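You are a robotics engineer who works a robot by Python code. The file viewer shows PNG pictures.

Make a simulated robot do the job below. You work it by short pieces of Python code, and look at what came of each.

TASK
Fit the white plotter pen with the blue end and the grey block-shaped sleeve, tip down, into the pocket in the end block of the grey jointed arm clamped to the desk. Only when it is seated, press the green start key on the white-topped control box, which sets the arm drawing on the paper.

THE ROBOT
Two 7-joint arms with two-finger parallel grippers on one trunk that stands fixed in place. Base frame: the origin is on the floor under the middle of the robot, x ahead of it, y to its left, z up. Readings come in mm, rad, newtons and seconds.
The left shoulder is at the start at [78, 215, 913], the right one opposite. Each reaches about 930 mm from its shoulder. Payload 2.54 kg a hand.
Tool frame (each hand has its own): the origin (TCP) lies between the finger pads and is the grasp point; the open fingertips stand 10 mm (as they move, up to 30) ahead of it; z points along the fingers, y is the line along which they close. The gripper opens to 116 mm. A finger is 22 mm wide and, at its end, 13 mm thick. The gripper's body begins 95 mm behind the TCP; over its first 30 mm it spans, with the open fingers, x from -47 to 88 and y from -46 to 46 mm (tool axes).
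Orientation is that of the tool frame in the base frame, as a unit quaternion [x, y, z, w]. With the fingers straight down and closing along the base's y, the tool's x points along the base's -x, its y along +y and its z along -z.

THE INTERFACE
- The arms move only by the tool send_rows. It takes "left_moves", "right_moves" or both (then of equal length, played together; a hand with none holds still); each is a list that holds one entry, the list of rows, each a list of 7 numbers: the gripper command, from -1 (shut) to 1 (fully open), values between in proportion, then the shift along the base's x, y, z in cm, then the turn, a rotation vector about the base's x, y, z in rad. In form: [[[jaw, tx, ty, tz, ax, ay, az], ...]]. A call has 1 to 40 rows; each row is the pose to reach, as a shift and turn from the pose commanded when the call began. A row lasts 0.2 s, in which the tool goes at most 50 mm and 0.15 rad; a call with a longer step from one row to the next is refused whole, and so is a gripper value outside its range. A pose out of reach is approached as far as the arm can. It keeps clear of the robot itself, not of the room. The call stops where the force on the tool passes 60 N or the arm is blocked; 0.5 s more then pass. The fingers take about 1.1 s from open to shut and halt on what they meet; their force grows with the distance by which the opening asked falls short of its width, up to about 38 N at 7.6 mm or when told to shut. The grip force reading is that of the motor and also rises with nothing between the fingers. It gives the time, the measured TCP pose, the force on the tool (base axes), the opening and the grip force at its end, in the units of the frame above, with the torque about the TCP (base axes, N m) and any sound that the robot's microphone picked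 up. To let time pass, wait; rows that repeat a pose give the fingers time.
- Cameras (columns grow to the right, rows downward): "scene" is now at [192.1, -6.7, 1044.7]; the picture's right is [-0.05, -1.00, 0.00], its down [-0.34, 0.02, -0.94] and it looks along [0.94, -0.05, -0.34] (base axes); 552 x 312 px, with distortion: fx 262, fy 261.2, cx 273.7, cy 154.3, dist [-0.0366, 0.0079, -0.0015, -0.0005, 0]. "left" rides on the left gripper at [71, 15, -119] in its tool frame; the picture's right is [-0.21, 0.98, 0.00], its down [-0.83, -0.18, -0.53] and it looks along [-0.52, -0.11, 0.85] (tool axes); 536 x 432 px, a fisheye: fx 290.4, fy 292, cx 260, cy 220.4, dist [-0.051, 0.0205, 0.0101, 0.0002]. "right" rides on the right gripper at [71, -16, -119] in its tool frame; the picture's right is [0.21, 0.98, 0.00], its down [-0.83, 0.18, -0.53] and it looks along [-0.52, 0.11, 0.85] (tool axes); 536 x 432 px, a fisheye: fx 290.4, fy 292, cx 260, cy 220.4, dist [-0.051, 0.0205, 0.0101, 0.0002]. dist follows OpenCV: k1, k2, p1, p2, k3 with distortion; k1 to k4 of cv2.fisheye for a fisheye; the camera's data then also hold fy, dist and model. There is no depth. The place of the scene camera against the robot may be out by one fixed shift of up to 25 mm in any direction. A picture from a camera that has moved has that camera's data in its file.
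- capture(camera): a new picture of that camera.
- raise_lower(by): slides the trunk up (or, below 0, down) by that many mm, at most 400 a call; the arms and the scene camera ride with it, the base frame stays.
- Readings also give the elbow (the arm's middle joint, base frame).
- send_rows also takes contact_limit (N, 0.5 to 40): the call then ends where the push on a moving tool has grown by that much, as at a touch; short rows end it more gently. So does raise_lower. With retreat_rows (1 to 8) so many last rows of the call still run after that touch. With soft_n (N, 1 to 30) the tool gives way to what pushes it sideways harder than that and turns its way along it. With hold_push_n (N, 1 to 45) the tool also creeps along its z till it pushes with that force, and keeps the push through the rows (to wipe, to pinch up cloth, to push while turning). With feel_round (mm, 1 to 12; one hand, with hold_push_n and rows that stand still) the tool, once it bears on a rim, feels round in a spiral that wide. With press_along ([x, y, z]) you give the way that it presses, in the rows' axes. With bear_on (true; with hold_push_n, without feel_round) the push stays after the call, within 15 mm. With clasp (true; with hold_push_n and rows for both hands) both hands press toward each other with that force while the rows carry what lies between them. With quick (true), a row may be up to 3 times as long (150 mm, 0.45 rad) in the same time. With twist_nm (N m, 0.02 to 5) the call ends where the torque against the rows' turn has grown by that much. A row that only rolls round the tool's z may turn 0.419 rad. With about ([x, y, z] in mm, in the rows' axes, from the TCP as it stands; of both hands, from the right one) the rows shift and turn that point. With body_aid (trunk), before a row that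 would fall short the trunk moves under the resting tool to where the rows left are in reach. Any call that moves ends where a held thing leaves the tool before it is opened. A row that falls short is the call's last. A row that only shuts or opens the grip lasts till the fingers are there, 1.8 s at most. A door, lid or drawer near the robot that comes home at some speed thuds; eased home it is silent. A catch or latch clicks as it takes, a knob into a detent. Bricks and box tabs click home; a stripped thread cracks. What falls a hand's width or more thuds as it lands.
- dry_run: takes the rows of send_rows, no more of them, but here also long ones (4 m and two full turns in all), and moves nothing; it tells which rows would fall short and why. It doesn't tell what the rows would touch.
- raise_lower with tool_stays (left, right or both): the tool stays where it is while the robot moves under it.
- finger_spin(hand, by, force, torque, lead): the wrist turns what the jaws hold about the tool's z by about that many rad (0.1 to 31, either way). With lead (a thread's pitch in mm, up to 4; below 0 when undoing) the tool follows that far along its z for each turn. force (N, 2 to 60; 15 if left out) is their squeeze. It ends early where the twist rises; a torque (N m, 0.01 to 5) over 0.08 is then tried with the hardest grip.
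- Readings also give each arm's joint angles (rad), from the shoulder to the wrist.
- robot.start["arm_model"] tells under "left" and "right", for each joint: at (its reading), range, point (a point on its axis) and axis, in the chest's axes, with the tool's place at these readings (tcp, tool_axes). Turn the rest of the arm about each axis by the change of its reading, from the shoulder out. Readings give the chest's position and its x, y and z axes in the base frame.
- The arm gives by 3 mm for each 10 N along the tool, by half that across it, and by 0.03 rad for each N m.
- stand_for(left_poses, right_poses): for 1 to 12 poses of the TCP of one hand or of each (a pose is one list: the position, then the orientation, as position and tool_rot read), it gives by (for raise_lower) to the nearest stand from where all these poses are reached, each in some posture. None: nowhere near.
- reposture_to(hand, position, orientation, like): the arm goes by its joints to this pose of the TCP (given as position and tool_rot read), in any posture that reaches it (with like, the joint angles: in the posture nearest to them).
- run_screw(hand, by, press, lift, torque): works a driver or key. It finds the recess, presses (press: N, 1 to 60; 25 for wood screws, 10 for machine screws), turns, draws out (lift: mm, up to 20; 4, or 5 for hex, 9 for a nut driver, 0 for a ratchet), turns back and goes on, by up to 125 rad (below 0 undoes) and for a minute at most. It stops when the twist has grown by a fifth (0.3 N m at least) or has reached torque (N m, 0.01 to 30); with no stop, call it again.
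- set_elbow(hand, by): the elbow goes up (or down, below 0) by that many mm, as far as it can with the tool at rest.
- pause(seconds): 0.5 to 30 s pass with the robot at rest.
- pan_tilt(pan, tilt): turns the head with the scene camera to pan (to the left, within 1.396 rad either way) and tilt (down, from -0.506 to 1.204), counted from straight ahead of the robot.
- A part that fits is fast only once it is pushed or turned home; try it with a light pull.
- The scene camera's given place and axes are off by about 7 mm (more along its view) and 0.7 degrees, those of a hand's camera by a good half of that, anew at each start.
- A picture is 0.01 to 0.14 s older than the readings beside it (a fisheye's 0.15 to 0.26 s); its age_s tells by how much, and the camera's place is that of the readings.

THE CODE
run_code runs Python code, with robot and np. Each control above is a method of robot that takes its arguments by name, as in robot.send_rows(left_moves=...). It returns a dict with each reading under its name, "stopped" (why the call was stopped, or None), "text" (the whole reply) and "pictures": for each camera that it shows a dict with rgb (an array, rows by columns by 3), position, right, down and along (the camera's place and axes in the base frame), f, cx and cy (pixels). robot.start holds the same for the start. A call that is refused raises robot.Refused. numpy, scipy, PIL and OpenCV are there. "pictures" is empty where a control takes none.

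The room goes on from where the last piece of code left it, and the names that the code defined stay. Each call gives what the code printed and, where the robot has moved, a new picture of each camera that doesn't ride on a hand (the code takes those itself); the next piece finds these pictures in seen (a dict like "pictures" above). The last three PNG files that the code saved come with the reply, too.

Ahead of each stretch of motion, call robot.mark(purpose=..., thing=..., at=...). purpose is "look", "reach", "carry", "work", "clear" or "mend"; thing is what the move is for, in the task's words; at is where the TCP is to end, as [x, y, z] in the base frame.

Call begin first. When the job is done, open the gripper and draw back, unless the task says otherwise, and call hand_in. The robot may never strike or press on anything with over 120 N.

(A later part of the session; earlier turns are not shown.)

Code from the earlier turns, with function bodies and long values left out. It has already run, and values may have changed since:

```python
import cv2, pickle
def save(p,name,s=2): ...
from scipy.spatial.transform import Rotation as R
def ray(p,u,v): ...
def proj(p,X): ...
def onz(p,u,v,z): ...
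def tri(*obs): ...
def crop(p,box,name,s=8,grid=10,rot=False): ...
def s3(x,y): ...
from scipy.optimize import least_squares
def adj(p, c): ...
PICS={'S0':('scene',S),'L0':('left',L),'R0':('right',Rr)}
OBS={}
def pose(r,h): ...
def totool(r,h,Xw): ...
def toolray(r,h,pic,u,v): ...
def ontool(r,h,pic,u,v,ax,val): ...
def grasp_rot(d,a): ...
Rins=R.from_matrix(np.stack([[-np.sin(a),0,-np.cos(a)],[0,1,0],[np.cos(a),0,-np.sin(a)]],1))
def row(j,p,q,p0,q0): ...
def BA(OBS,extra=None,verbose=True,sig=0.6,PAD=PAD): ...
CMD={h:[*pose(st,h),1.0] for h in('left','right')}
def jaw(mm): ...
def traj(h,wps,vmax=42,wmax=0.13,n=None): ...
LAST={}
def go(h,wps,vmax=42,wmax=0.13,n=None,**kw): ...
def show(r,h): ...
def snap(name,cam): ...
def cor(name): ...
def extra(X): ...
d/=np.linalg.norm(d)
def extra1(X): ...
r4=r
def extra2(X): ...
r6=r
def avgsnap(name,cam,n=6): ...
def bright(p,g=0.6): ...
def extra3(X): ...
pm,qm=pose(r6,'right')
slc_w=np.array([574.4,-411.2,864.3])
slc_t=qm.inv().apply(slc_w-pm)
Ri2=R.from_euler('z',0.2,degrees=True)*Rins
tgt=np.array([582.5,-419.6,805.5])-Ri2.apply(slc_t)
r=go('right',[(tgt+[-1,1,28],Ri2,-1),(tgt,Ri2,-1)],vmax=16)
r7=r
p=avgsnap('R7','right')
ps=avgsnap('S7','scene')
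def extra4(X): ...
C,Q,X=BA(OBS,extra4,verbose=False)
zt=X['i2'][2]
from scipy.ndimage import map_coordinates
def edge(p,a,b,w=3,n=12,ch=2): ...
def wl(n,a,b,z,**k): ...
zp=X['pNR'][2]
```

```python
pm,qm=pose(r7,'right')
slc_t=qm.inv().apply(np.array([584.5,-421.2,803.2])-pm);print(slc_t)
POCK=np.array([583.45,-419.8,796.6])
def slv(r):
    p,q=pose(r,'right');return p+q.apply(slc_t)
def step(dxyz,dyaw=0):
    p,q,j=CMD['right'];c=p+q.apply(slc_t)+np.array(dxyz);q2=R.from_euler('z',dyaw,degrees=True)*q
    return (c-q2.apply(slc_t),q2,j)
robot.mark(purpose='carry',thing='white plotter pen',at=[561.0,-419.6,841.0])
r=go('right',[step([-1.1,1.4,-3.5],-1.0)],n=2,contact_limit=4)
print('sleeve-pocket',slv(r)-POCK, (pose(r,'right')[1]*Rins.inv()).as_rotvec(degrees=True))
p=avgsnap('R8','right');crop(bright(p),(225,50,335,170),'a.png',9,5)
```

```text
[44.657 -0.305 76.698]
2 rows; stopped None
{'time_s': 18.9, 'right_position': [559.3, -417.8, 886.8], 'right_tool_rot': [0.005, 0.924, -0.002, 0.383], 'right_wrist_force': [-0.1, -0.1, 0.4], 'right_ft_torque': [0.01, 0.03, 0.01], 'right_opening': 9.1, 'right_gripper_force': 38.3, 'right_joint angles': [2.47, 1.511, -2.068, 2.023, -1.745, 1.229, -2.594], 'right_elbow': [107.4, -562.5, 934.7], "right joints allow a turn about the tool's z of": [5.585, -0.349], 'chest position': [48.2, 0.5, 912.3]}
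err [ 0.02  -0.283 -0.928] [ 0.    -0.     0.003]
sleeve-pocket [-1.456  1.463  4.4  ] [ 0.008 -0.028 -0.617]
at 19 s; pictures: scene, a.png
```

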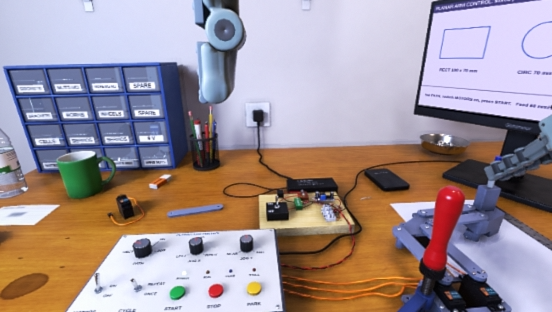

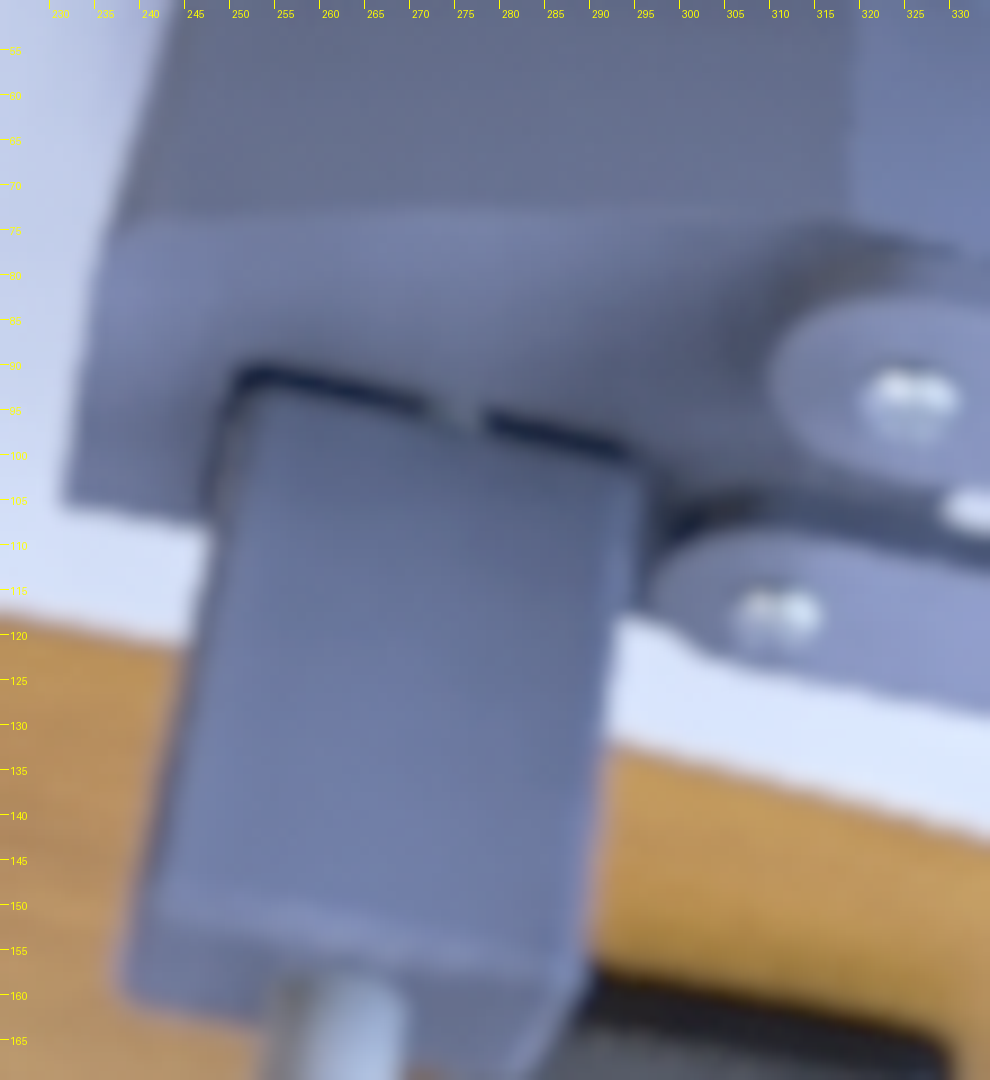

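```python
r8=r
for n,rr in(('R6',r6),('R7',r7),('R8',r8)): print(n,PICS[n][1]['position'],totool(rr,'right',PICS[n][1]['position']))
def blob(p,u,v,w=7):
    im=p['rgb'].astype(float).mean(2);u0,v0=int(round(u)),int(round(v));s=im[v0-w:v0+w+1,u0-w:u0+w+1];s=np.clip(s-np.median(s)-8,0,None)**.5
    yy,xx=np.mgrid[-w:w+1,-w:w+1];return np.array([u0+(s*xx).sum()/s.sum(),v0+(s*yy).sum()/s.sum()])
q8=cor('R8')
for k,uv in[('scrA',(325.8,94.3)),('scrB',(310.5,118.3)),('pNR',(250.7,89.7)),('bFR',(231,105.5))]:
    print(k,proj(q8,X[k])[0],uv,proj(cor('R7'),X[k])[0],[o for o in OBS[k] if o[0]=='R7'])
Q['R8']=q8
print(wl('R8',(255,89.5),(268,92),zp,w=1.5),wl('R8',(255,92.7),(268,95.5),slv(r8)[2],w=1.5))
```

```text
R6 [ 419.2 -420.9  986.4] [  67.757  -16.484 -119.466]
R7 [ 427.8 -436.6  924.6] [  69.593  -14.771 -120.023]
R8 [ 425.6 -433.9  922.5] [  69.108  -17.534 -119.692]
scrA [324.993  91.453] (325.8, 94.3) [327.694  87.048] [('R7', 329.3, 88.3)]
scrB [310.19  115.653] (310.5, 118.3) [312.045 111.372] [('R7', 313.6, 112.3)]
pNR [250.541  86.806] (250.7, 89.7) [252.731  81.729] [('R7', 254.5, 82.7)]
bFR [230.535 103.438] (231, 105.5) [231.983  98.461] [('R7', 233.7, 99)]
(array([ 575.58, -427.27,  796.63]), np.float64(89.95)) (array([ 573.49, -426.91,  801.  ]), np.float64(89.21))
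at 19 s; pictures: none, as the robot has not moved
```

```python
ps=avgsnap('S8','scene')
g7=cv2.cvtColor(PICS['R7'][1]['rgb'],cv2.COLOR_RGB2GRAY);g8=cv2.cvtColor(PICS['R8'][1]['rgb'],cv2.COLOR_RGB2GRAY)
def track(ga,gb,uv,guess):
    p1,s,e=cv2.calcOpticalFlowPyrLK(ga,gb,np.float32([uv]),np.float32([guess]),winSize=(13,13),maxLevel=0,flags=cv2.OPTFLOW_USE_INITIAL_FLOW);return p1[0]
for k in['scrA','scrB','bNR','bFR','scr1','scr2','scr3','paper','clip']:
    o=[o for o in OBS[k] if o[0]=='R7'][0];gs=np.array(o[1:])+proj(q8,X[k])[0]-proj(cor('R7'),X[k])[0]+[-.8,1.4]
    t=track(g7,g8,o[1:],gs);print(k,o,gs,t);OBS[k]=[o for o in OBS[k] if o[0]!='R8']+[('R8',*map(float,t))]
OBS['pNR'].append(('R8',250.7,89.7))
g6=cv2.cvtColor(PICS['R6'][1]['rgb'],cv2.COLOR_RGB2GRAY)
for k,u7,u6 in[('plug',(374.5,283),(383,260)),('monb',(184,156),(194,123)),('paperR',(175,103.5),(186,70.5)),('circ',(115,352),(123,313))]:
    t=track(g7,g8,u7,np.array(u7)+[-3,3]);print(k,t);OBS[k]=[('R6',*u6),('R7',*u7),('R8',*map(float,t))]
crop(bright(ps,.8),(455,165,525,230),'c.png',14,5)
save(PICS['R8'][1],'a.png',2)
```

```text
scrA ('R7', 329.3, 88.3) [325.799  94.105] [325.826  94.339]
scrB ('R7', 313.6, 112.3) [310.944 117.981] [311.754 118.332]
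bNR ('R7', 240.7, 68.3) [237.35   75.134] [236.642  74.924]
bFR ('R7', 233.7, 99) [231.452 105.377] [230.621 105.411]
scr1 ('R7', 516.5, 151.3) [515.837 154.462] [517.919 154.811]
scr2 ('R7', 483.3, 131) [481.775 134.645] [483.395 135.199]
scr3 ('R7', 432, 144.7) [430.466 148.846] [431.575 149.255]
paper ('R7', 361, 145.5) [360.656 149.509] [361.123 149.087]
clip ('R7', 376.5, 164.3) [376.594 168.012] [374.058 167.2  ]
plug [377.299 285.208]
monb [184.546 160.608]
paperR [174.222 108.695]
circ [117.094 355.212]
at 19 s; pictures: c.png, a.png
```

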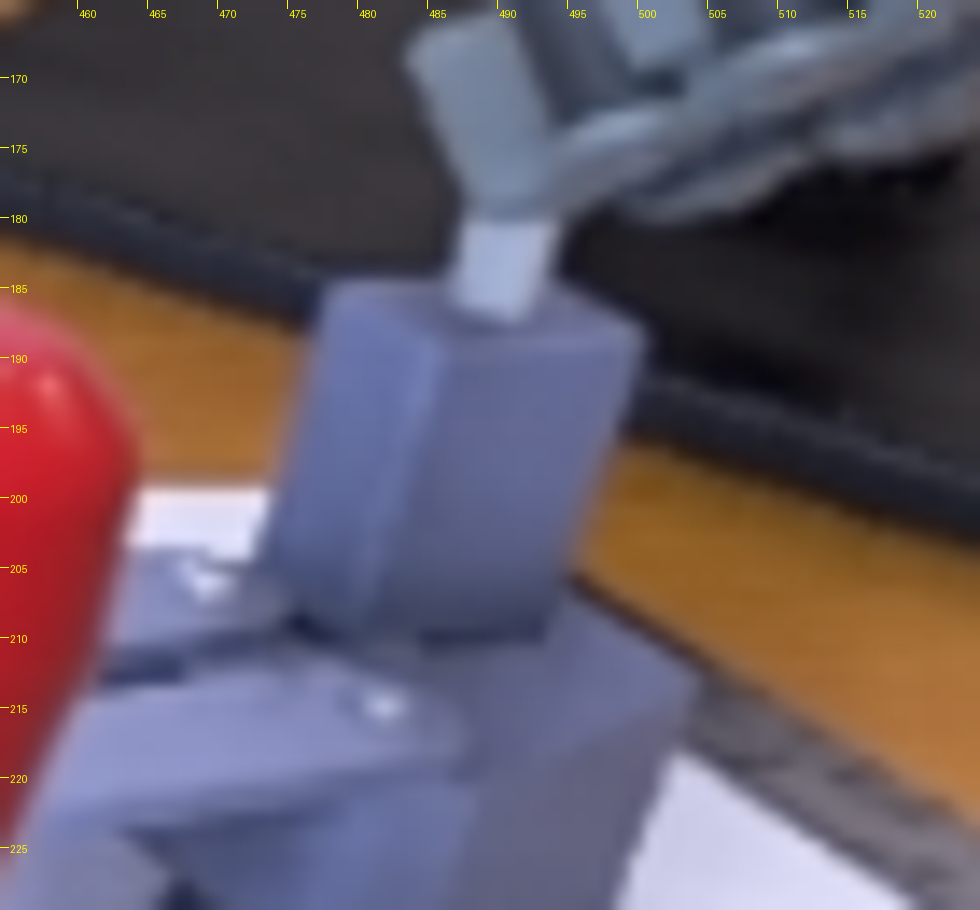

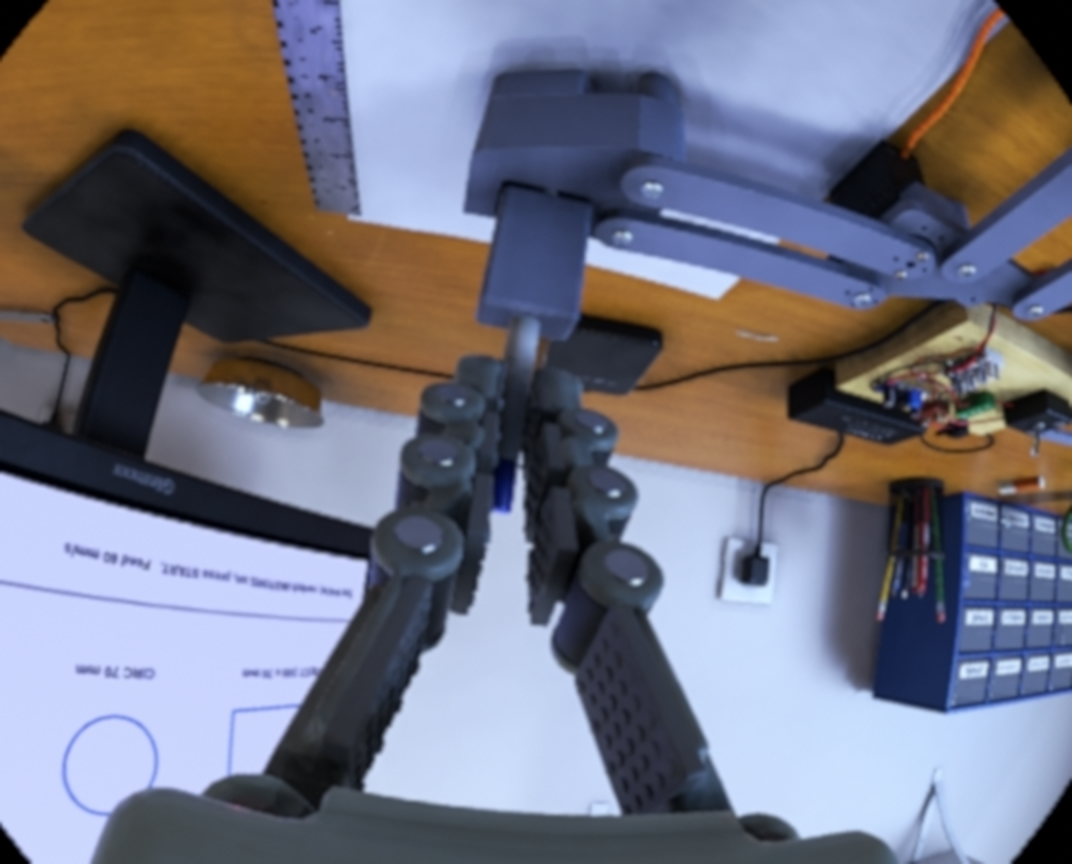

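```python
def localfit(rn,sn,sobs,feat):
    names=feat;X0=np.array([X[k] if k in X else tri(*[(cor(n),u,v) for n,u,v in OBS[k]])[0] for k in names])
    pn=rn+sn+['S0','R0','L0']
    A7=np.stack([Q['R7'][k] for k in('right','down','along')],1)
    H0=np.array([A7.T@(X['i'+i]-Q['R7']['position']) for i in'1234'])
    huv=[(250.7,91.7),(239,148),(289,157),(295.3,101.3)]
    def un(x): return x[:6*len(pn)].reshape(-1,6),x[6*len(pn):6*len(pn)+12].reshape(4,3),x[6*len(pn)+12:].reshape(-1,3)
    def pcs(D): return {n:adj(cor(n),D[i]) for i,n in enumerate(pn)}
    def hw(q,H): return q['position']+H@np.stack([q[k] for k in('right','down','along')],0)
    def res(x):
        D,H,Xs=un(x);q=pcs(D);r=[]
        for k,Xk in zip(names,Xs):
            for n,u,v in OBS[k]:
                if n in q: r+=list((proj(q[n],Xk)[0]-[u,v])/.5)
        for i,n in enumerate(pn): r+=list(D[i]/([1.3]*3+[.004]*3))
        for s in sn[1:]: r+=list((q[s]['position']-q[sn[0]]['position'])/.1)+list((q[s]['along']-q[sn[0]]['along'])/.0002)+list((q[s]['right']-q[sn[0]]['right'])/.0002)
        r+=list((proj(q[rn[0]],hw(q[rn[0]],H))-huv).ravel()/.4)+list((H-H0).ravel()/2)
        for a_,b_ in zip(rn,sn):
            if b_ in sobs: r+=list((proj(q[b_],hw(q[a_],H))-sobs[b_]).ravel()/.6)
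        Xd=dict(zip(names,Xs));r+=[(Xd[k][2]-Xd['pNR'][2])/.3 for k in('pFR','bNR','bFR')]
        return np.array(r)
    x0=np.r_[np.zeros(6*len(pn)),H0.ravel(),X0.ravel()]
    s=least_squares(res,x0,x_scale=np.r_[np.tile([1,1,1,.002,.002,.002],len(pn)),np.ones(12+X0.size)],loss='soft_l1',f_scale=1.5)
    D,H,Xs=un(s.x);q=pcs(D);Xd=dict(zip(names,Xs))
    return q,{n:hw(q[n],H) for n in rn},Xd
for k,uv in{'scrA':(481.4,214.8),'scrB':(469,205.7),'bNR':(504.7,213.2)}.items(): OBS[k].append(('S8',*uv))
sobs={'S6':np.array([(504.3,179.3),(511.5,155.5),(495,156),(488.5,180)]),'S7':np.array([(494.3,206.7),(501.5,185.7),(486,186.5),(480.7,207.7)])}
s7g=cv2.cvtColor(PICS['S7'][1]['rgb'],cv2.COLOR_RGB2GRAY);s8g=cv2.cvtColor(PICS['S8'][1]['rgb'],cv2.COLOR_RGB2GRAY)
sh=track(s7g,s8g,(491,182),(490,184.5))-[491,182];print(sh)
sobs['S8']=sobs['S7']+sh
q,HW,Xd=localfit(['R6','R7','R8'],['S6','S7','S8'],sobs,['scrA','scrB','bNR','bFR','pNR','pFR','scr1','scr2','scr3','paper','plug','monb','paperR','circ'])
for n in HW: print(n,(HW[n]-Xd['pNR']).round(1).tolist())
print(Xd['pNR'],Xd['pFR']-Xd['pNR'],[ (onz(q[n],*uv,Xd['pNR'][2])-Xd['pNR']).round(1) for n,uv in[('R6',(290.5,40.7)),('R7',(297,92.3)),('R8',(294.3,99))]])
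```

```text
[-0.78   2.634]
R6 [[-6.4, 9.0, 66.3], [-6.8, 9.1, 108.5], [-6.0, 38.2, 108.0], [-7.1, 38.0, 67.5]]
R7 [[2.0, -1.1, 6.3], [1.5, -0.7, 48.5], [1.0, 28.4, 47.8], [0.0, 27.8, 7.3]]
R8 [[0.2, 0.2, 1.6], [-0.2, 0.5, 43.8], [-0.2, 29.6, 43.2], [-1.3, 29.1, 2.6]]
[ 573.123 -434.165  798.08 ] [20.013 -0.096  0.025] [array([-0.3, 30.2,  0. ]), array([-0.5, 28.2,  0. ]), array([ 0.2, 28.6,  0. ])]
at 19 s; pictures: none, as the robot has not moved
```

```python
def rowsz(dx,dy,zs,j=-1): return [[float(j),dx/10,dy/10,float(z)/10,0,0,0] for z in zs]
robot.mark(purpose='carry',thing='white plotter pen',at=[560.3,-418.0,850.0])
zs=[-0.3,-2,-4,-7,-11,-15,-19,-23,-27,-30,-33,-35,-37,-39]
r=robot.send_rows(right_moves=[rowsz(1.0,-0.2,zs)],contact_limit=4);LAST['r']=r
print(r['stopped']);show(r,'right');print(slv(r)-slv(r8))
p=avgsnap('R9','right');ps=avgsnap('S9','scene')
crop(bright(p),(215,60,345,210),'a.png',7,5)
crop(bright(ps,.8),(455,175,525,250),'c.png',12,5)
```

```text
stopped in row 14 (right hand): the force on the tool changed by as much as was asked; the commanded pose now lies on the row's line, as far along as the tool got
{'time_s': 22.5, 'right_position': [560.9, -418.0, 851.8], 'right_tool_rot': [0.004, 0.924, -0.002, 0.383], 'right_wrist_force': [-0.5, 0.0, 1.7], 'right_ft_torque': [-0.05, -0.01, 0.03], 'right_opening': 9.1, 'right_gripper_force': 37.5, 'right_joint angles': [2.402, 1.546, -2.087, 2.058, -1.812, 1.161, -2.571], 'right_elbow': [102.7, -563.3, 923.8], "right joints allow a turn about the tool's z of": [5.585, -0.349], 'chest position': [48.2, 0.5, 912.3]}
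err [  1.62   -0.483 -35.928] [-0.001 -0.     0.005]
[  1.601  -0.224 -35.   ]
at 22 s; pictures: scene, a.png, c.png
```

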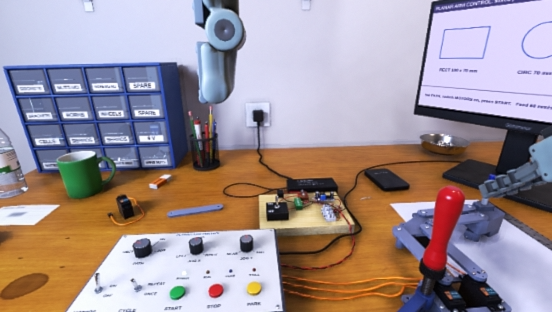

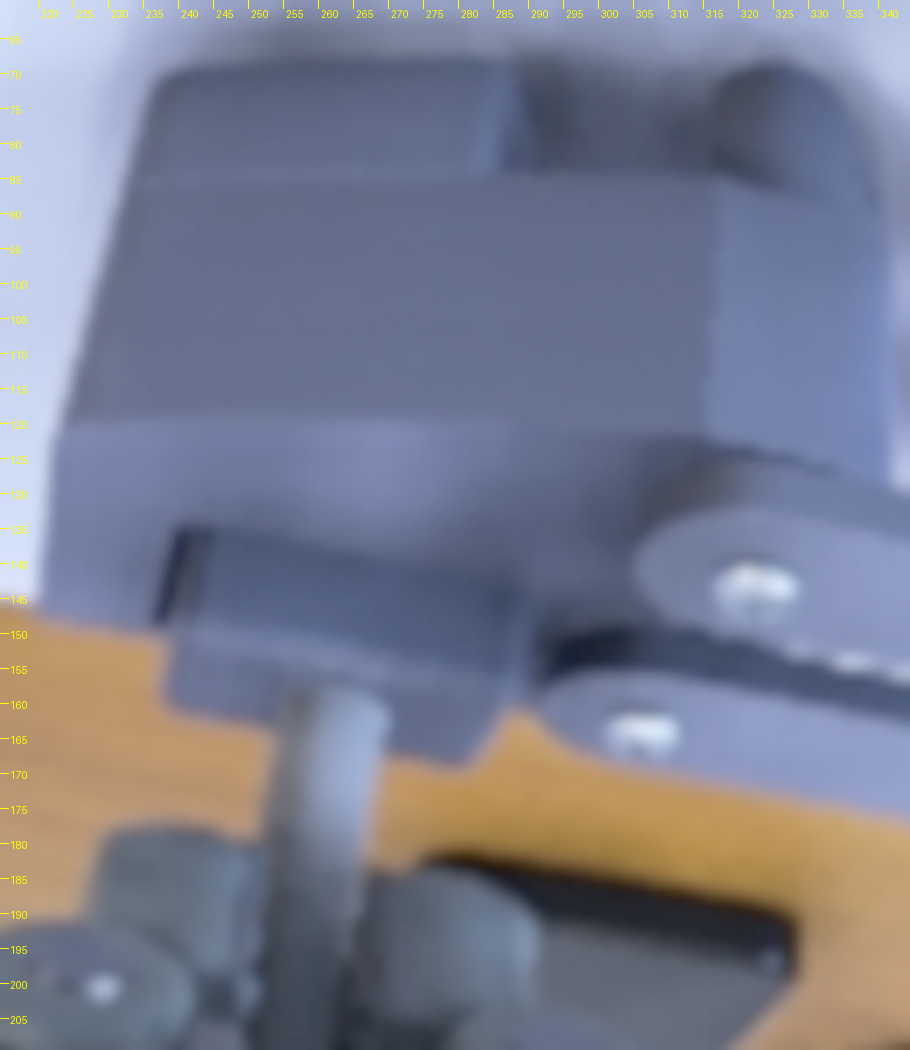

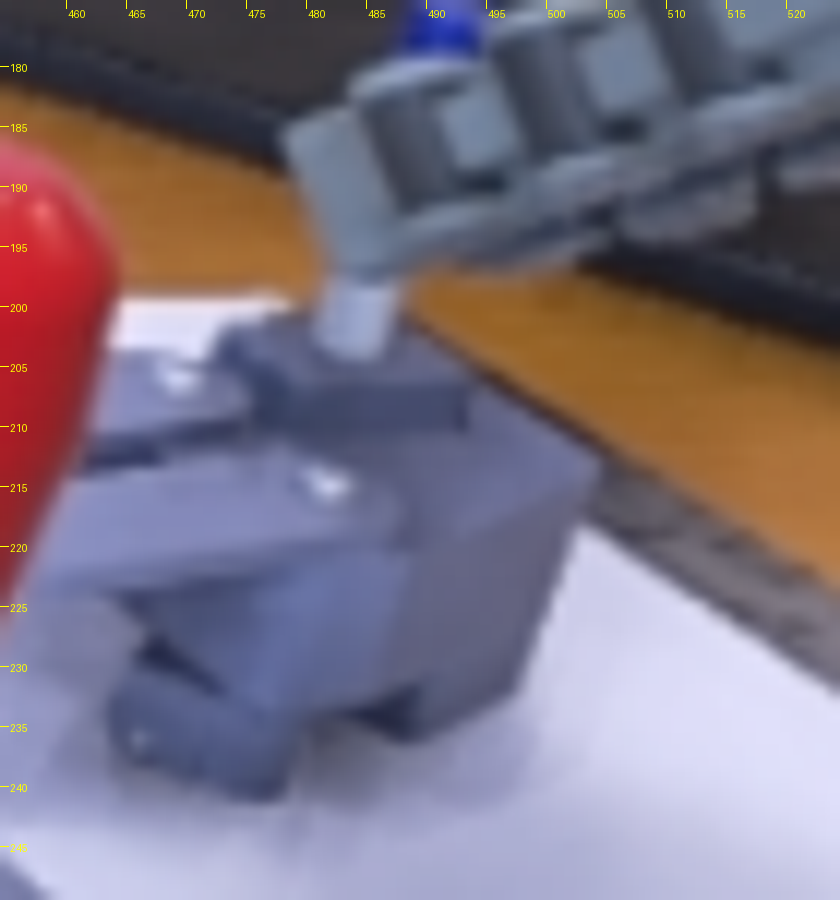

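```python
r9=r
for k,uv in{'scrA':(322.5,144.3),'scrB':(306.3,164.7),'bNR':(223,120.5),'bFR':(219.7,147),'pNR':(239.7,134.5)}.items(): OBS[k].append(('R9',*uv))
for k,uv in{'scrA':(481.4,214.8),'scrB':(469,205.7),'bNR':(504.7,213.2)}.items(): OBS[k].append(('S9',*uv))
g9=cv2.cvtColor(PICS['R9'][1]['rgb'],cv2.COLOR_RGB2GRAY)
for k in['scr1','scr2','scr3','paper','plug','monb','circ']:
    gs=proj(cor('R9'),Xd[k])[0]+np.array([o for o in OBS[k] if o[0]=='R8'][0][1:])-proj(cor('R8'),Xd[k])[0]
    t=track(g8,g9,[o for o in OBS[k] if o[0]=='R8'][0][1:],gs);print(k,gs,t)
    if np.linalg.norm(t-gs)<3: OBS[k].append(('R9',*map(float,t)))
q,HW,Xd=localfit(['R6','R7','R8','R9'],['S6','S7','S8','S9'],sobs,['scrA','scrB','bNR','bFR','pNR','pFR','scr1','scr2','scr3','paper','plug','monb','paperR','circ'])
for n in HW: print(n,(HW[n]-Xd['pNR']).round(1).tolist())
print('paper',Xd['paper']-Xd['pNR'],Xd['paperR']-Xd['pNR'])
print('pen top->tip',(X['tip']-(X['sl2']+X['sl3'])/2)@d, 'sleeve',((X['sl1']+X['sl4'])/2-(X['sl2']+X['sl3'])/2)@d)
save(bright(PICS['R9'][1],.8),'a.png',2)
```

```text
scr1 [525.942 198.232] [501.725 216.417]
scr2 [491.901 182.702] [492.072 182.604]
scr3 [435.17  193.479] [434.798 192.981]
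paper [360.473 177.578] [344.995 106.413]
plug [375.98  298.838] [375.501 298.106]
monb [177.65  185.826] [178.168 182.256]
circ [115.283 377.349] [115.133 376.262]
R6 [[-6.6, 9.0, 66.5], [-7.0, 9.1, 108.7], [-6.2, 38.3, 108.3], [-7.3, 38.0, 67.7]]
R7 [[1.8, -1.1, 6.5], [1.3, -0.7, 48.7], [0.8, 28.4, 48.0], [-0.2, 27.9, 7.5]]
R8 [[0.0, 0.2, 1.8], [-0.4, 0.5, 44.0], [-0.4, 29.7, 43.4], [-1.5, 29.2, 2.8]]
R9 [[0.7, 0.8, -33.5], [0.2, 1.2, 8.7], [0.2, 30.3, 8.1], [-0.8, 29.7, -32.5]]
paper [114.172 131.968 -46.165] [113.235 -78.92  -47.541]
pen top->tip 55.36435343315063 sleeve 41.60083112341068
at 22 s; pictures: a.png
```

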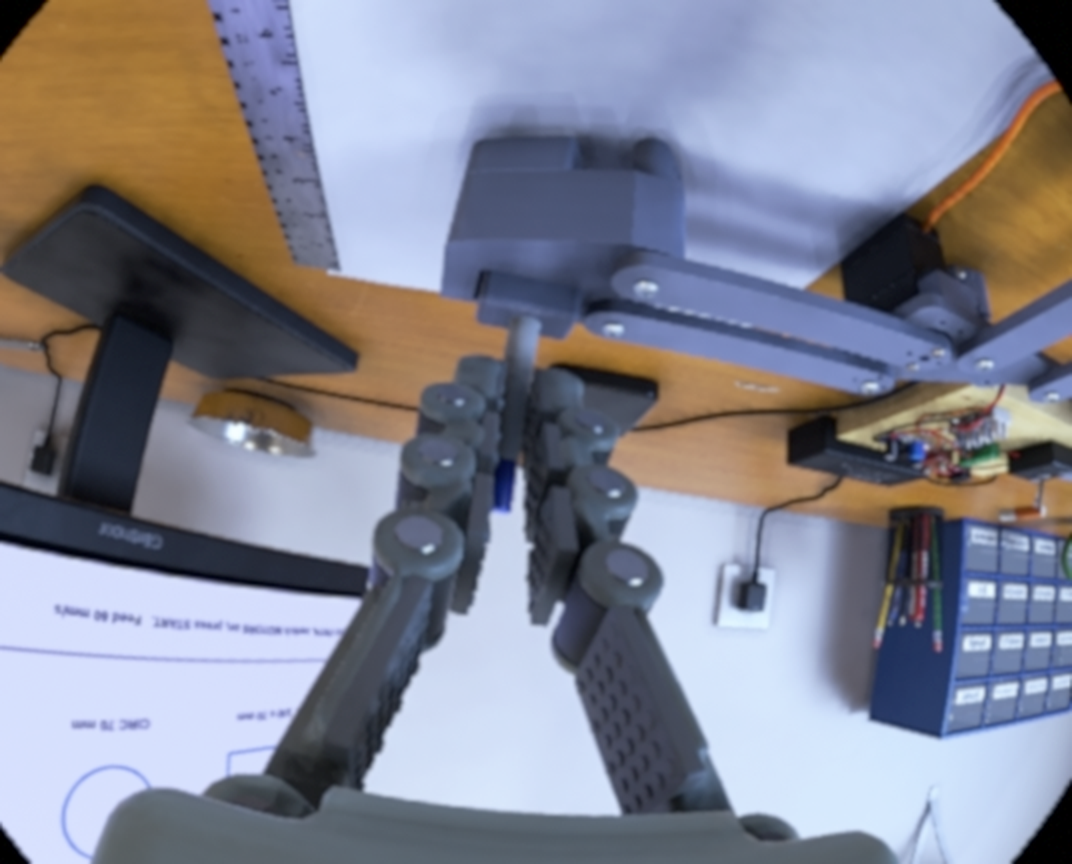

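```python
CMD['right']=[np.array([560.3,-417.8,851.8]),CMD['right'][1],-1]
back=np.array([455,-425,1000.])
robot.mark(purpose='clear',thing='white plotter pen',at=list(map(float,back)))
r=robot.send_rows(right_moves=[[[jaw(38),0,0,0,0,0,0]]]);CMD['right'][2]=jaw(38);LAST['r']=r;print(r['stopped']);show(r,'right')
qR=CMD['right'][1];pR=CMD['right'][0]
key=X['green'].copy();hovL=np.array([key[0],key[1],852.])
wR=[(pR+[-22,0,26],qR,jaw(44)),(back,qR,1)]
wL=[([425,82,945],CMD['left'][1],-0.8),(hovL,CMD['left'][1],-1)]
rowsR=traj('right',wR,vmax=25,n=12);rowsL=traj('left',wL,vmax=25,n=12)
print(len(rowsR),len(rowsL));print(np.array(rowsR).round(2)[:,:4]);print(np.array(rowsL).round(2)[:,:4])
t=robot.dry_run(left_moves=[rowsL],right_moves=[rowsR])['text'];print(t)
if t=='every row is in reach' and r['right_opening']>30:
    robot.mark(purpose='reach',thing='green start key',at=list(map(float,hovL)))
    r=robot.send_rows(left_moves=[rowsL],right_moves=[rowsR]);LAST['r']=r
    CMD['right']=[back,qR,1];CMD['left']=[hovL,CMD['left'][1],-1]
    print(r['stopped']);show(r,'right');show(r,'left')
    save(avgsnap('R10','right',3),'a.png',2);save(avgsnap('L10','left',3),'b.png',2)
    crop(bright(avgsnap('S10','scene'),.8),(440,160,540,250),'c.png',10,5)
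```

```text
None
{'time_s': 23.4, 'right_position': [560.9, -418.0, 851.7], 'right_tool_rot': [0.004, 0.924, -0.002, 0.383], 'right_wrist_force': [0.5, 0.6, 0.4], 'right_mean force': [0.17, 0.12, 0.62], 'right_ft_torque': [-0.01, 0.01, -0.01], 'right_opening': 38.3, 'right_gripper_force': 0.2, 'right_joint angles': [2.402, 1.548, -2.087, 2.058, -1.812, 1.161, -2.571], 'right_elbow': [102.7, -563.3, 923.8], "right joints allow a turn about the tool's z of": [5.585, -0.349], 'chest position': [48.2, 0.5, 912.3]}
err [ 0.6 -0.2 -0.1] [-0.001 -0.     0.005]
12 12
[[ -0.33  -0.4    0.     0.46]
 [ -0.29  -1.2    0.     1.38]
 [ -0.22  -2.34  -0.     2.79]
 [ -0.07  -3.45  -0.02   4.23]
 [  0.08  -4.53  -0.06   5.68]
 [  0.24  -5.6   -0.12   7.15]
 [  0.39  -6.65  -0.2    8.64]
 [  0.54  -7.66  -0.31  10.15]
 [  0.69  -8.65  -0.43  11.68]
 [  0.85  -9.61  -0.57  13.24]
 [  0.95 -10.23  -0.67  14.29]
 [  1.   -10.53  -0.72  14.82]]
[[  0.9    0.75   0.13  -0.46]
 [  0.7    2.19   0.37  -1.43]
 [  0.4    4.19   0.71  -3.  ]
 [  0.1    5.97   1.01  -4.68]
 [ -0.2    7.52   1.28  -6.47]
 [ -0.5    8.78   1.49  -8.35]
 [ -0.8    9.75   1.65 -10.31]
 [ -0.85  10.52   1.78 -12.4 ]
 [ -0.9   11.2    1.9  -14.66]
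 [ -0.95  11.7    1.98 -17.06]
 [ -0.98  11.91   2.02 -18.72]
 [ -1.    11.97   2.03 -19.57]]
every row is in reach
None
{'time_s': 26.2, 'right_position': [455.5, -424.7, 998.3], 'right_tool_rot': [0.008, 0.924, -0.002, 0.382], 'right_wrist_force': [0.4, -0.2, -0.4], 'right_ft_torque': [-0.02, 0.01, 0.01], 'right_opening': 115.9, 'right_gripper_force': 0.0, 'right_joint angles': [2.627, 1.573, -1.752, 2.059, -1.536, 1.656, -2.641], 'right_elbow': [92.1, -567.8, 927.5], "right joints allow a turn about the tool's z of": [5.585, -0.349], 'chest position': [48.2, 0.5, 911.9]}
err [ 0.5  0.3 -1.7] [ 0.002  0.001 -0.002]
{'time_s': 26.2, 'left_position': [447.5, 85.1, 849.8], 'left_tool_rot': [0.0, 1.0, 0.001, -0.001], 'left_wrist_force': [0.2, 0.8, 0.7], 'left_ft_torque': [0.01, -0.02, -0.03], 'left_opening': 0.0, 'left_gripper_force': 31.3, 'left_joint angles': [2.131, 0.625, -1.714, 1.918, -1.079, 1.604, -1.874], 'left_elbow': [329.6, 402.4, 1067.1], "left joints allow a turn about the tool's z of": [1.222, -5.411], 'chest position': [48.2, 0.5, 911.9]}
err [ 0.083 -0.686 -2.2  ] [0.002 0.002 0.   ]
at 26 s; pictures: scene, a.png, b.png, c.png
```

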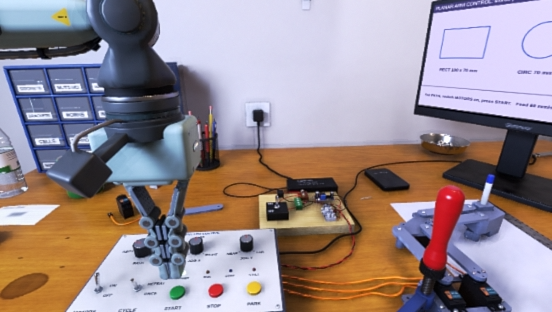

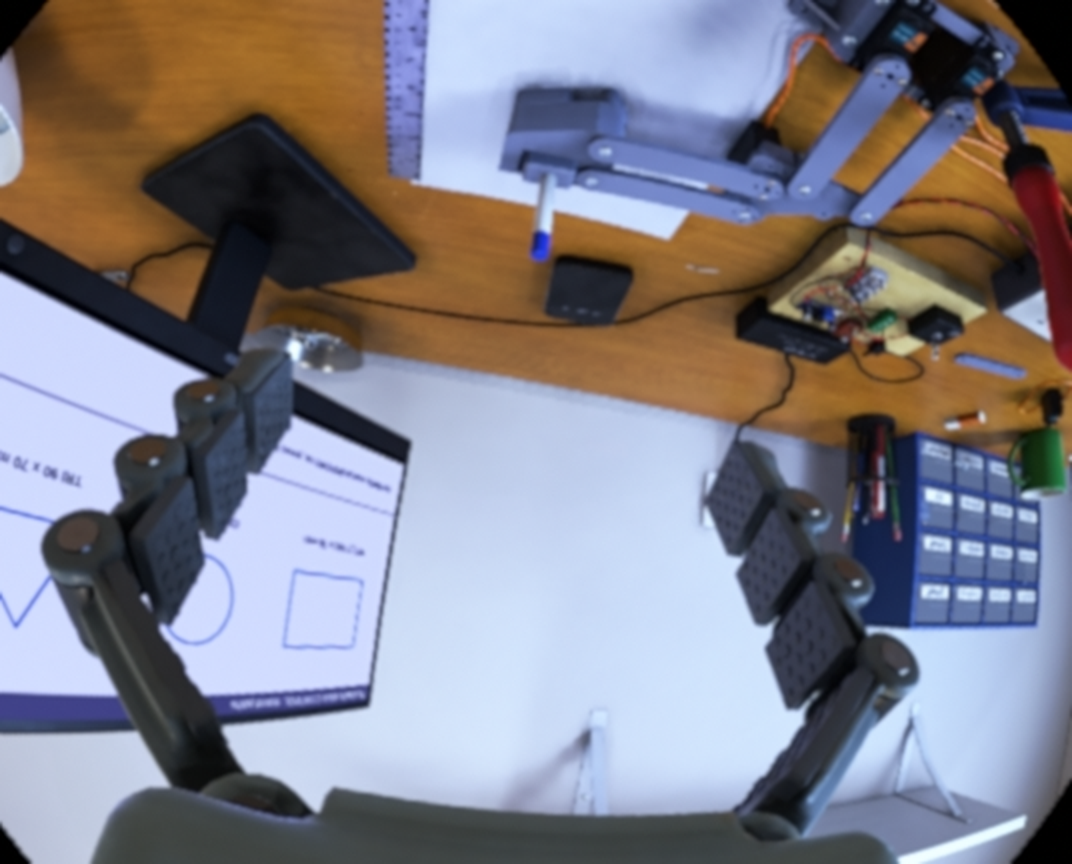

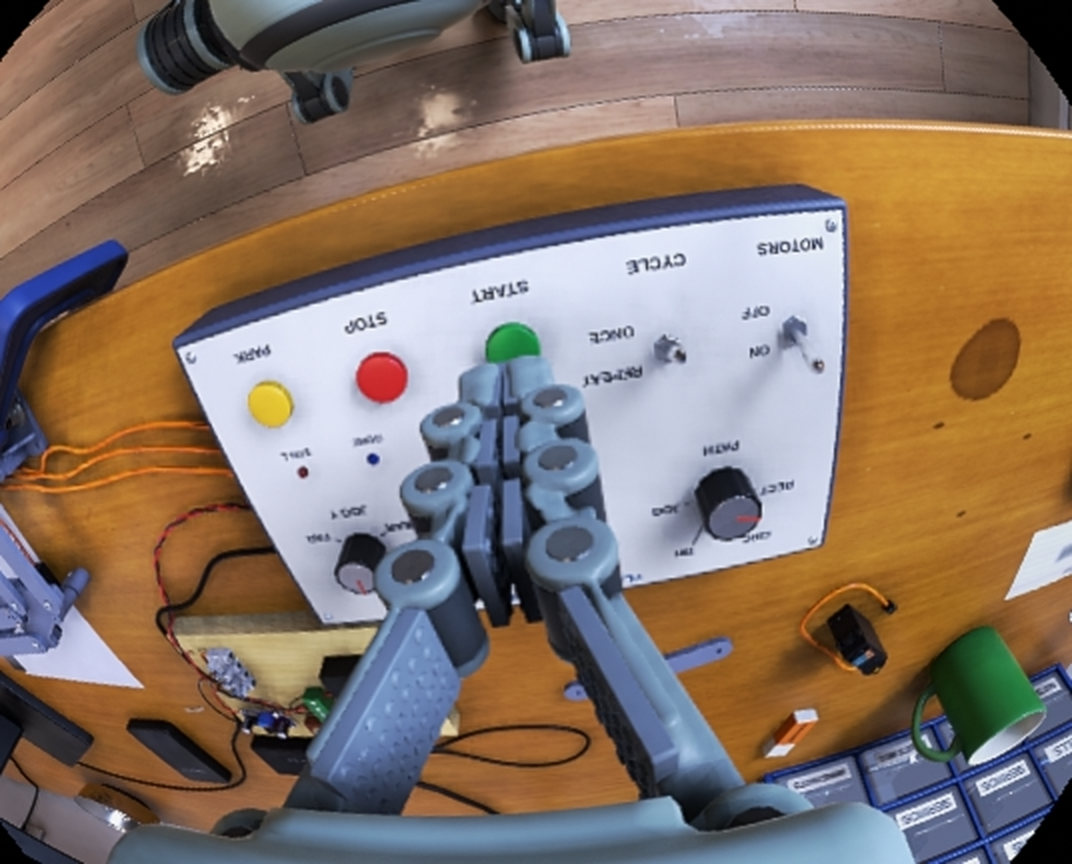

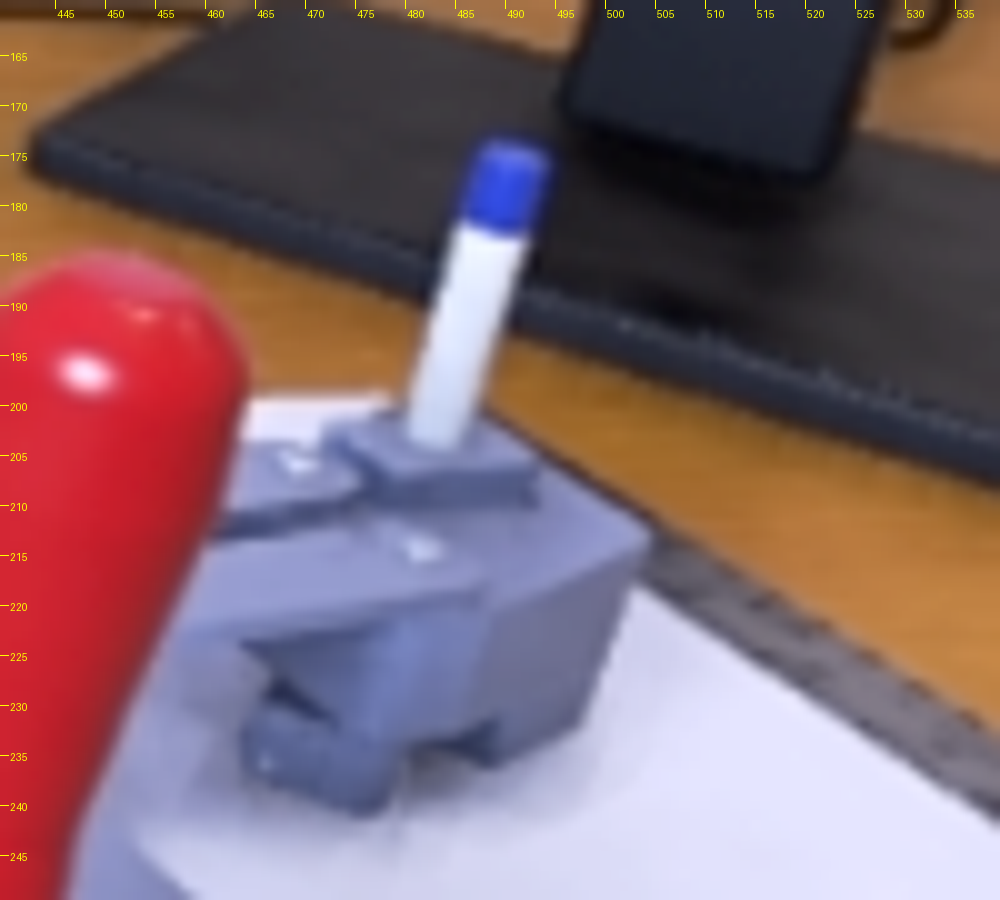

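```python
qL=cor('L10')
print('red',tri((qL,190.5,188.3),(Q['S0'],215.3,291),(Q['R1'],27.2,169.3)),'green',tri((qL,256.5,173.5),(Q['S0'],177,292.7),(Q['R1'],50,123.5)))
kg=onz(qL,256.5,173.5,792.2);print(kg, ontool(r,'left',qL,251.5,181,0,10.2))
off=(kg-np.array(r['left_position']))[:2];print(off)
assert np.linalg.norm(off)<4
robot.mark(purpose='work',thing='green start key',at=[float(kg[0]),float(kg[1]),813.0])
dx,dy=(kg-hovL)[:2]
zs=[-5,-12,-19,-25,-29,-32,-35,-37.5,-40,-42.5,-45]
rows=rowsz(dx,dy,zs+[-37,-20,0,15])
r=robot.send_rows(left_moves=[rows],contact_limit=9,retreat_rows=4);LAST['r']=r
print(r['text'])
save(snap('L11','left'),'b.png',2);save(snap('R11','right'),'a.png',2)
```

```text
red (array([447.3,  39.7, 792. ]), [0.1, 0.3, 0.2]) green (array([447.3,  86. , 792. ]), [0.5, 0.4, 0.2])
[446.917  86.48  792.2  ] [10.2    0.974 24.95 ]
[-0.583  1.38 ]
time_s: 29.9
left_position: [445.0, 83.6, 877.6]
left_tool_rot: [0.001, 1.0, 0.001, 0.0]
left_wrist_force: [-0.6, -0.9, 1.0]
left_ft_torque: [0.03, 0.02, 0.04]
left_opening: 0.0
left_gripper_force: 31.0
left_joint angles: [2.145, 0.614, -1.656, 1.876, -1.049, 1.669, -1.876]
left_elbow: [325.9, 398.9, 1069.9]
right_position: [455.5, -424.7, 997.9]
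right_tool_rot: [0.008, 0.924, -0.002, 0.382]
right_wrist_force: [0.0, 0.3, 0.6]
right_ft_torque: [0.03, -0.04, -0.02]
right_opening: 115.9
right_gripper_force: 0.1
right_joint angles: [2.625, 1.573, -1.751, 2.059, -1.536, 1.656, -2.641]
right_elbow: [92.1, -567.8, 927.5]
left joints allow a turn about the tool's z of: [1.222, -5.411]
a touch in row 9; it went on from row 12
trunk travel left (down, up): [-148.0, 141.0]
chest position: [48.1, 0.5, 911.9]
chest axes: [[1.0, 0.0, 0.0002], [0.0, 1.0, 0.0], [-0.0002, 0.0, 1.0]]
head pan, tilt: [-0.054, 0.351]
heard: click
at 31 s; pictures: scene, b.png, a.png
```

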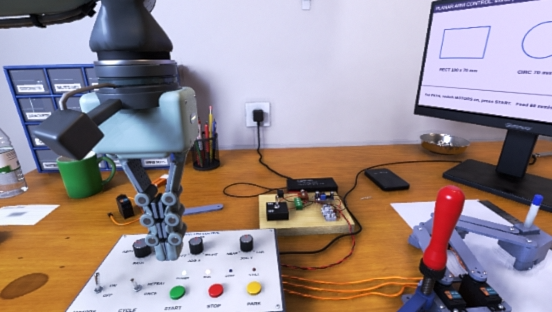

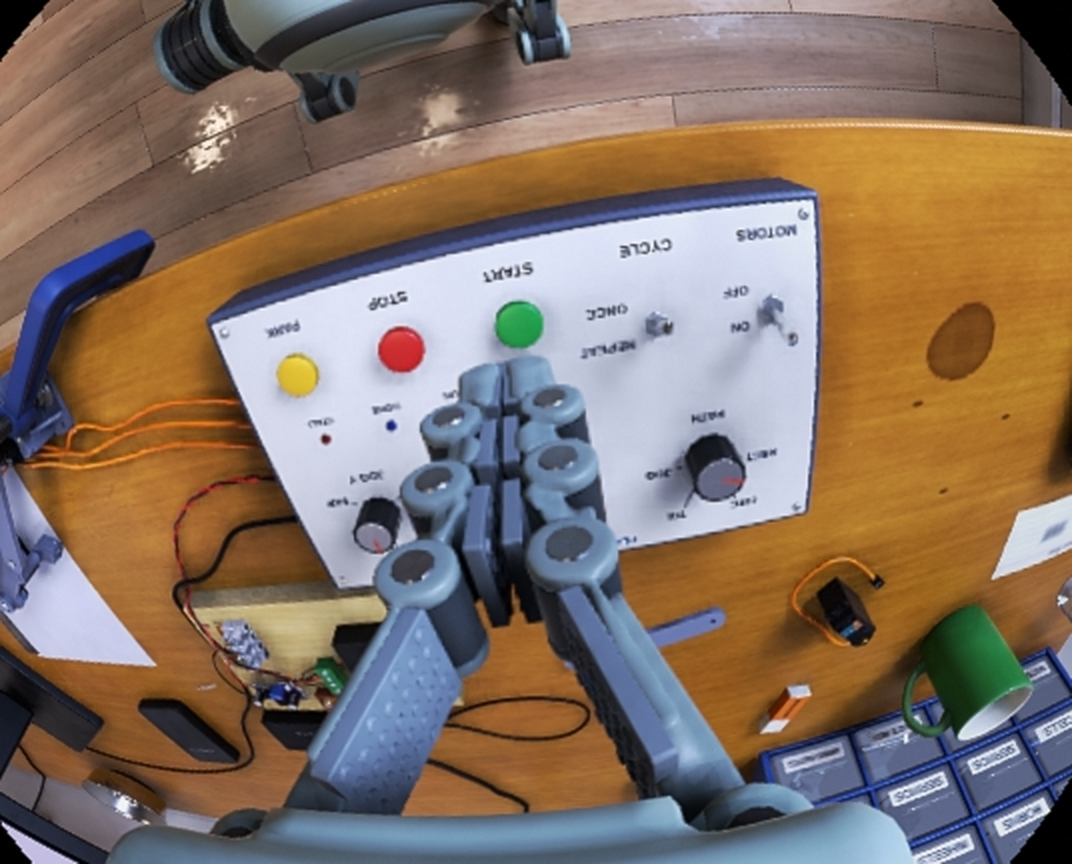

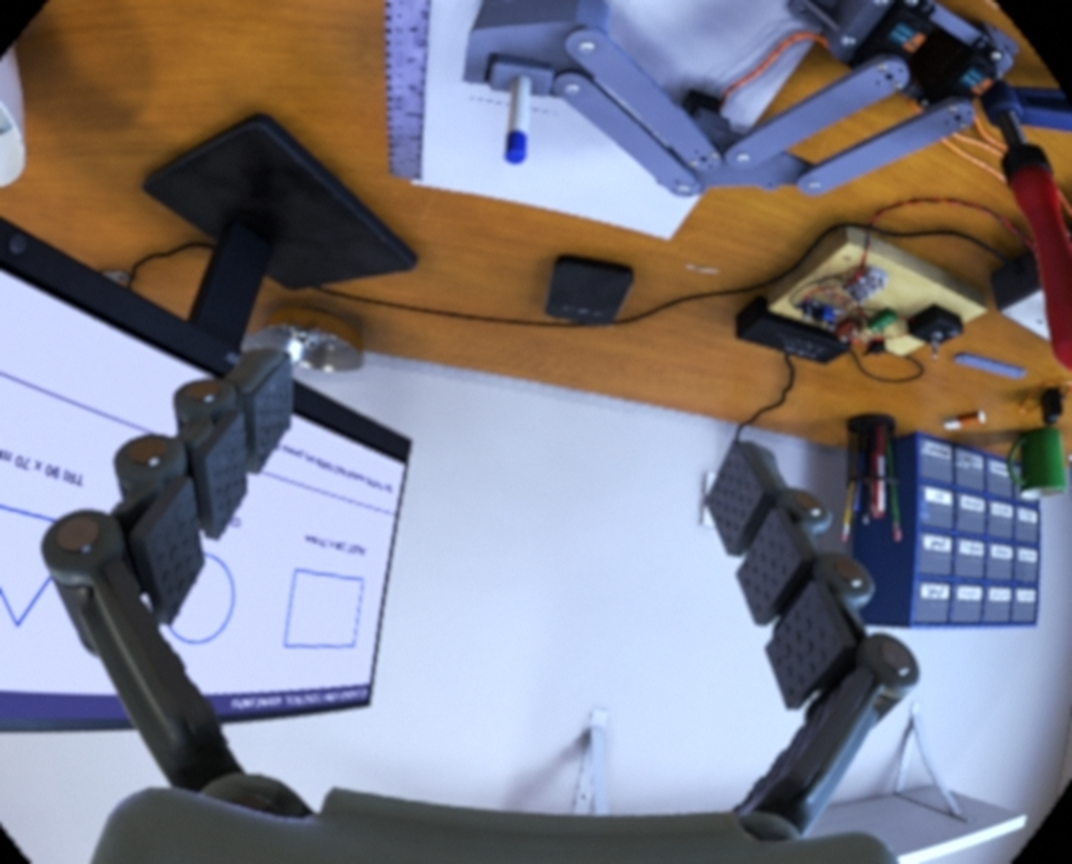

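```python
CMD['left']=[np.array([446.,85,877.6]),CMD['left'][1],-1]
endL=np.array([385,135,1000.])
robot.mark(purpose='clear',thing='green start key',at=list(map(float,endL)))
r=go('left',[(endL,CMD['left'][1],1)],vmax=28)
r=robot.pause(seconds=4);LAST['r']=r;print(r['text'])
p=avgsnap('R12','right',3);crop(p,(170,0,450,160),'a.png',4,0,rot=True)
save(snap('L12','left'),'b.png',2);save(snap('S12','scene'),'c.png',3)
```

```text
8 rows; stopped None
{'time_s': 32.8, 'left_position': [383.7, 136.2, 1002.0], 'left_tool_rot': [0.001, 1.0, -0.004, 0.002], 'left_wrist_force': [-0.4, 0.9, -0.6], 'left_ft_torque': [0.01, -0.01, 0.03], 'left_opening': 116.2, 'left_gripper_force': 0.0, 'left_joint angles': [2.395, 0.726, -1.581, 1.831, -0.81, 1.892, -1.909], 'left_elbow': [264.2, 433.4, 1112.3], "left joints allow a turn about the tool's z of": [1.222, -5.236], 'chest position': [48.1, 0.5, 912.8]}
err [-1.3  1.2  2. ] [-0.008 -0.004 -0.002]
time_s: 36.8
left_position: [383.8, 136.0, 1001.6]
left_tool_rot: [0.001, 1.0, -0.004, 0.001]
left_wrist_force: [-0.7, 0.2, -0.3]
left_mean force: [-0.07, -0.01, 0.08]
left_ft_torque: [-0.01, 0.04, -0.01]
left_opening: 116.2
left_gripper_force: 0.0
left_joint angles: [2.393, 0.726, -1.581, 1.831, -0.81, 1.892, -1.909]
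left_elbow: [266.3, 432.6, 1112.0]
right_position: [455.5, -424.7, 998.1]
right_tool_rot: [0.008, 0.924, -0.002, 0.382]
right_wrist_force: [0.4, 0.2, 0.4]
right_mean force: [-0.1, -0.05, 0.07]
right_ft_torque: [0.01, -0.01, -0.01]
right_opening: 115.9
right_gripper_force: 0.1
right_joint angles: [2.625, 1.574, -1.751, 2.061, -1.536, 1.655, -2.641]
right_elbow: [87.3, -565.4, 927.5]
trunk travel left (down, up): [-148.0, 141.0]
chest position: [48.2, 0.5, 912.8]
chest axes: [[1.0, 0.0, 0.0], [0.0, 1.0, 0.0], [0.0, 0.0, 1.0]]
head pan, tilt: [-0.054, 0.351]
at 37 s; pictures: scene, a.png, b.png, c.png
```

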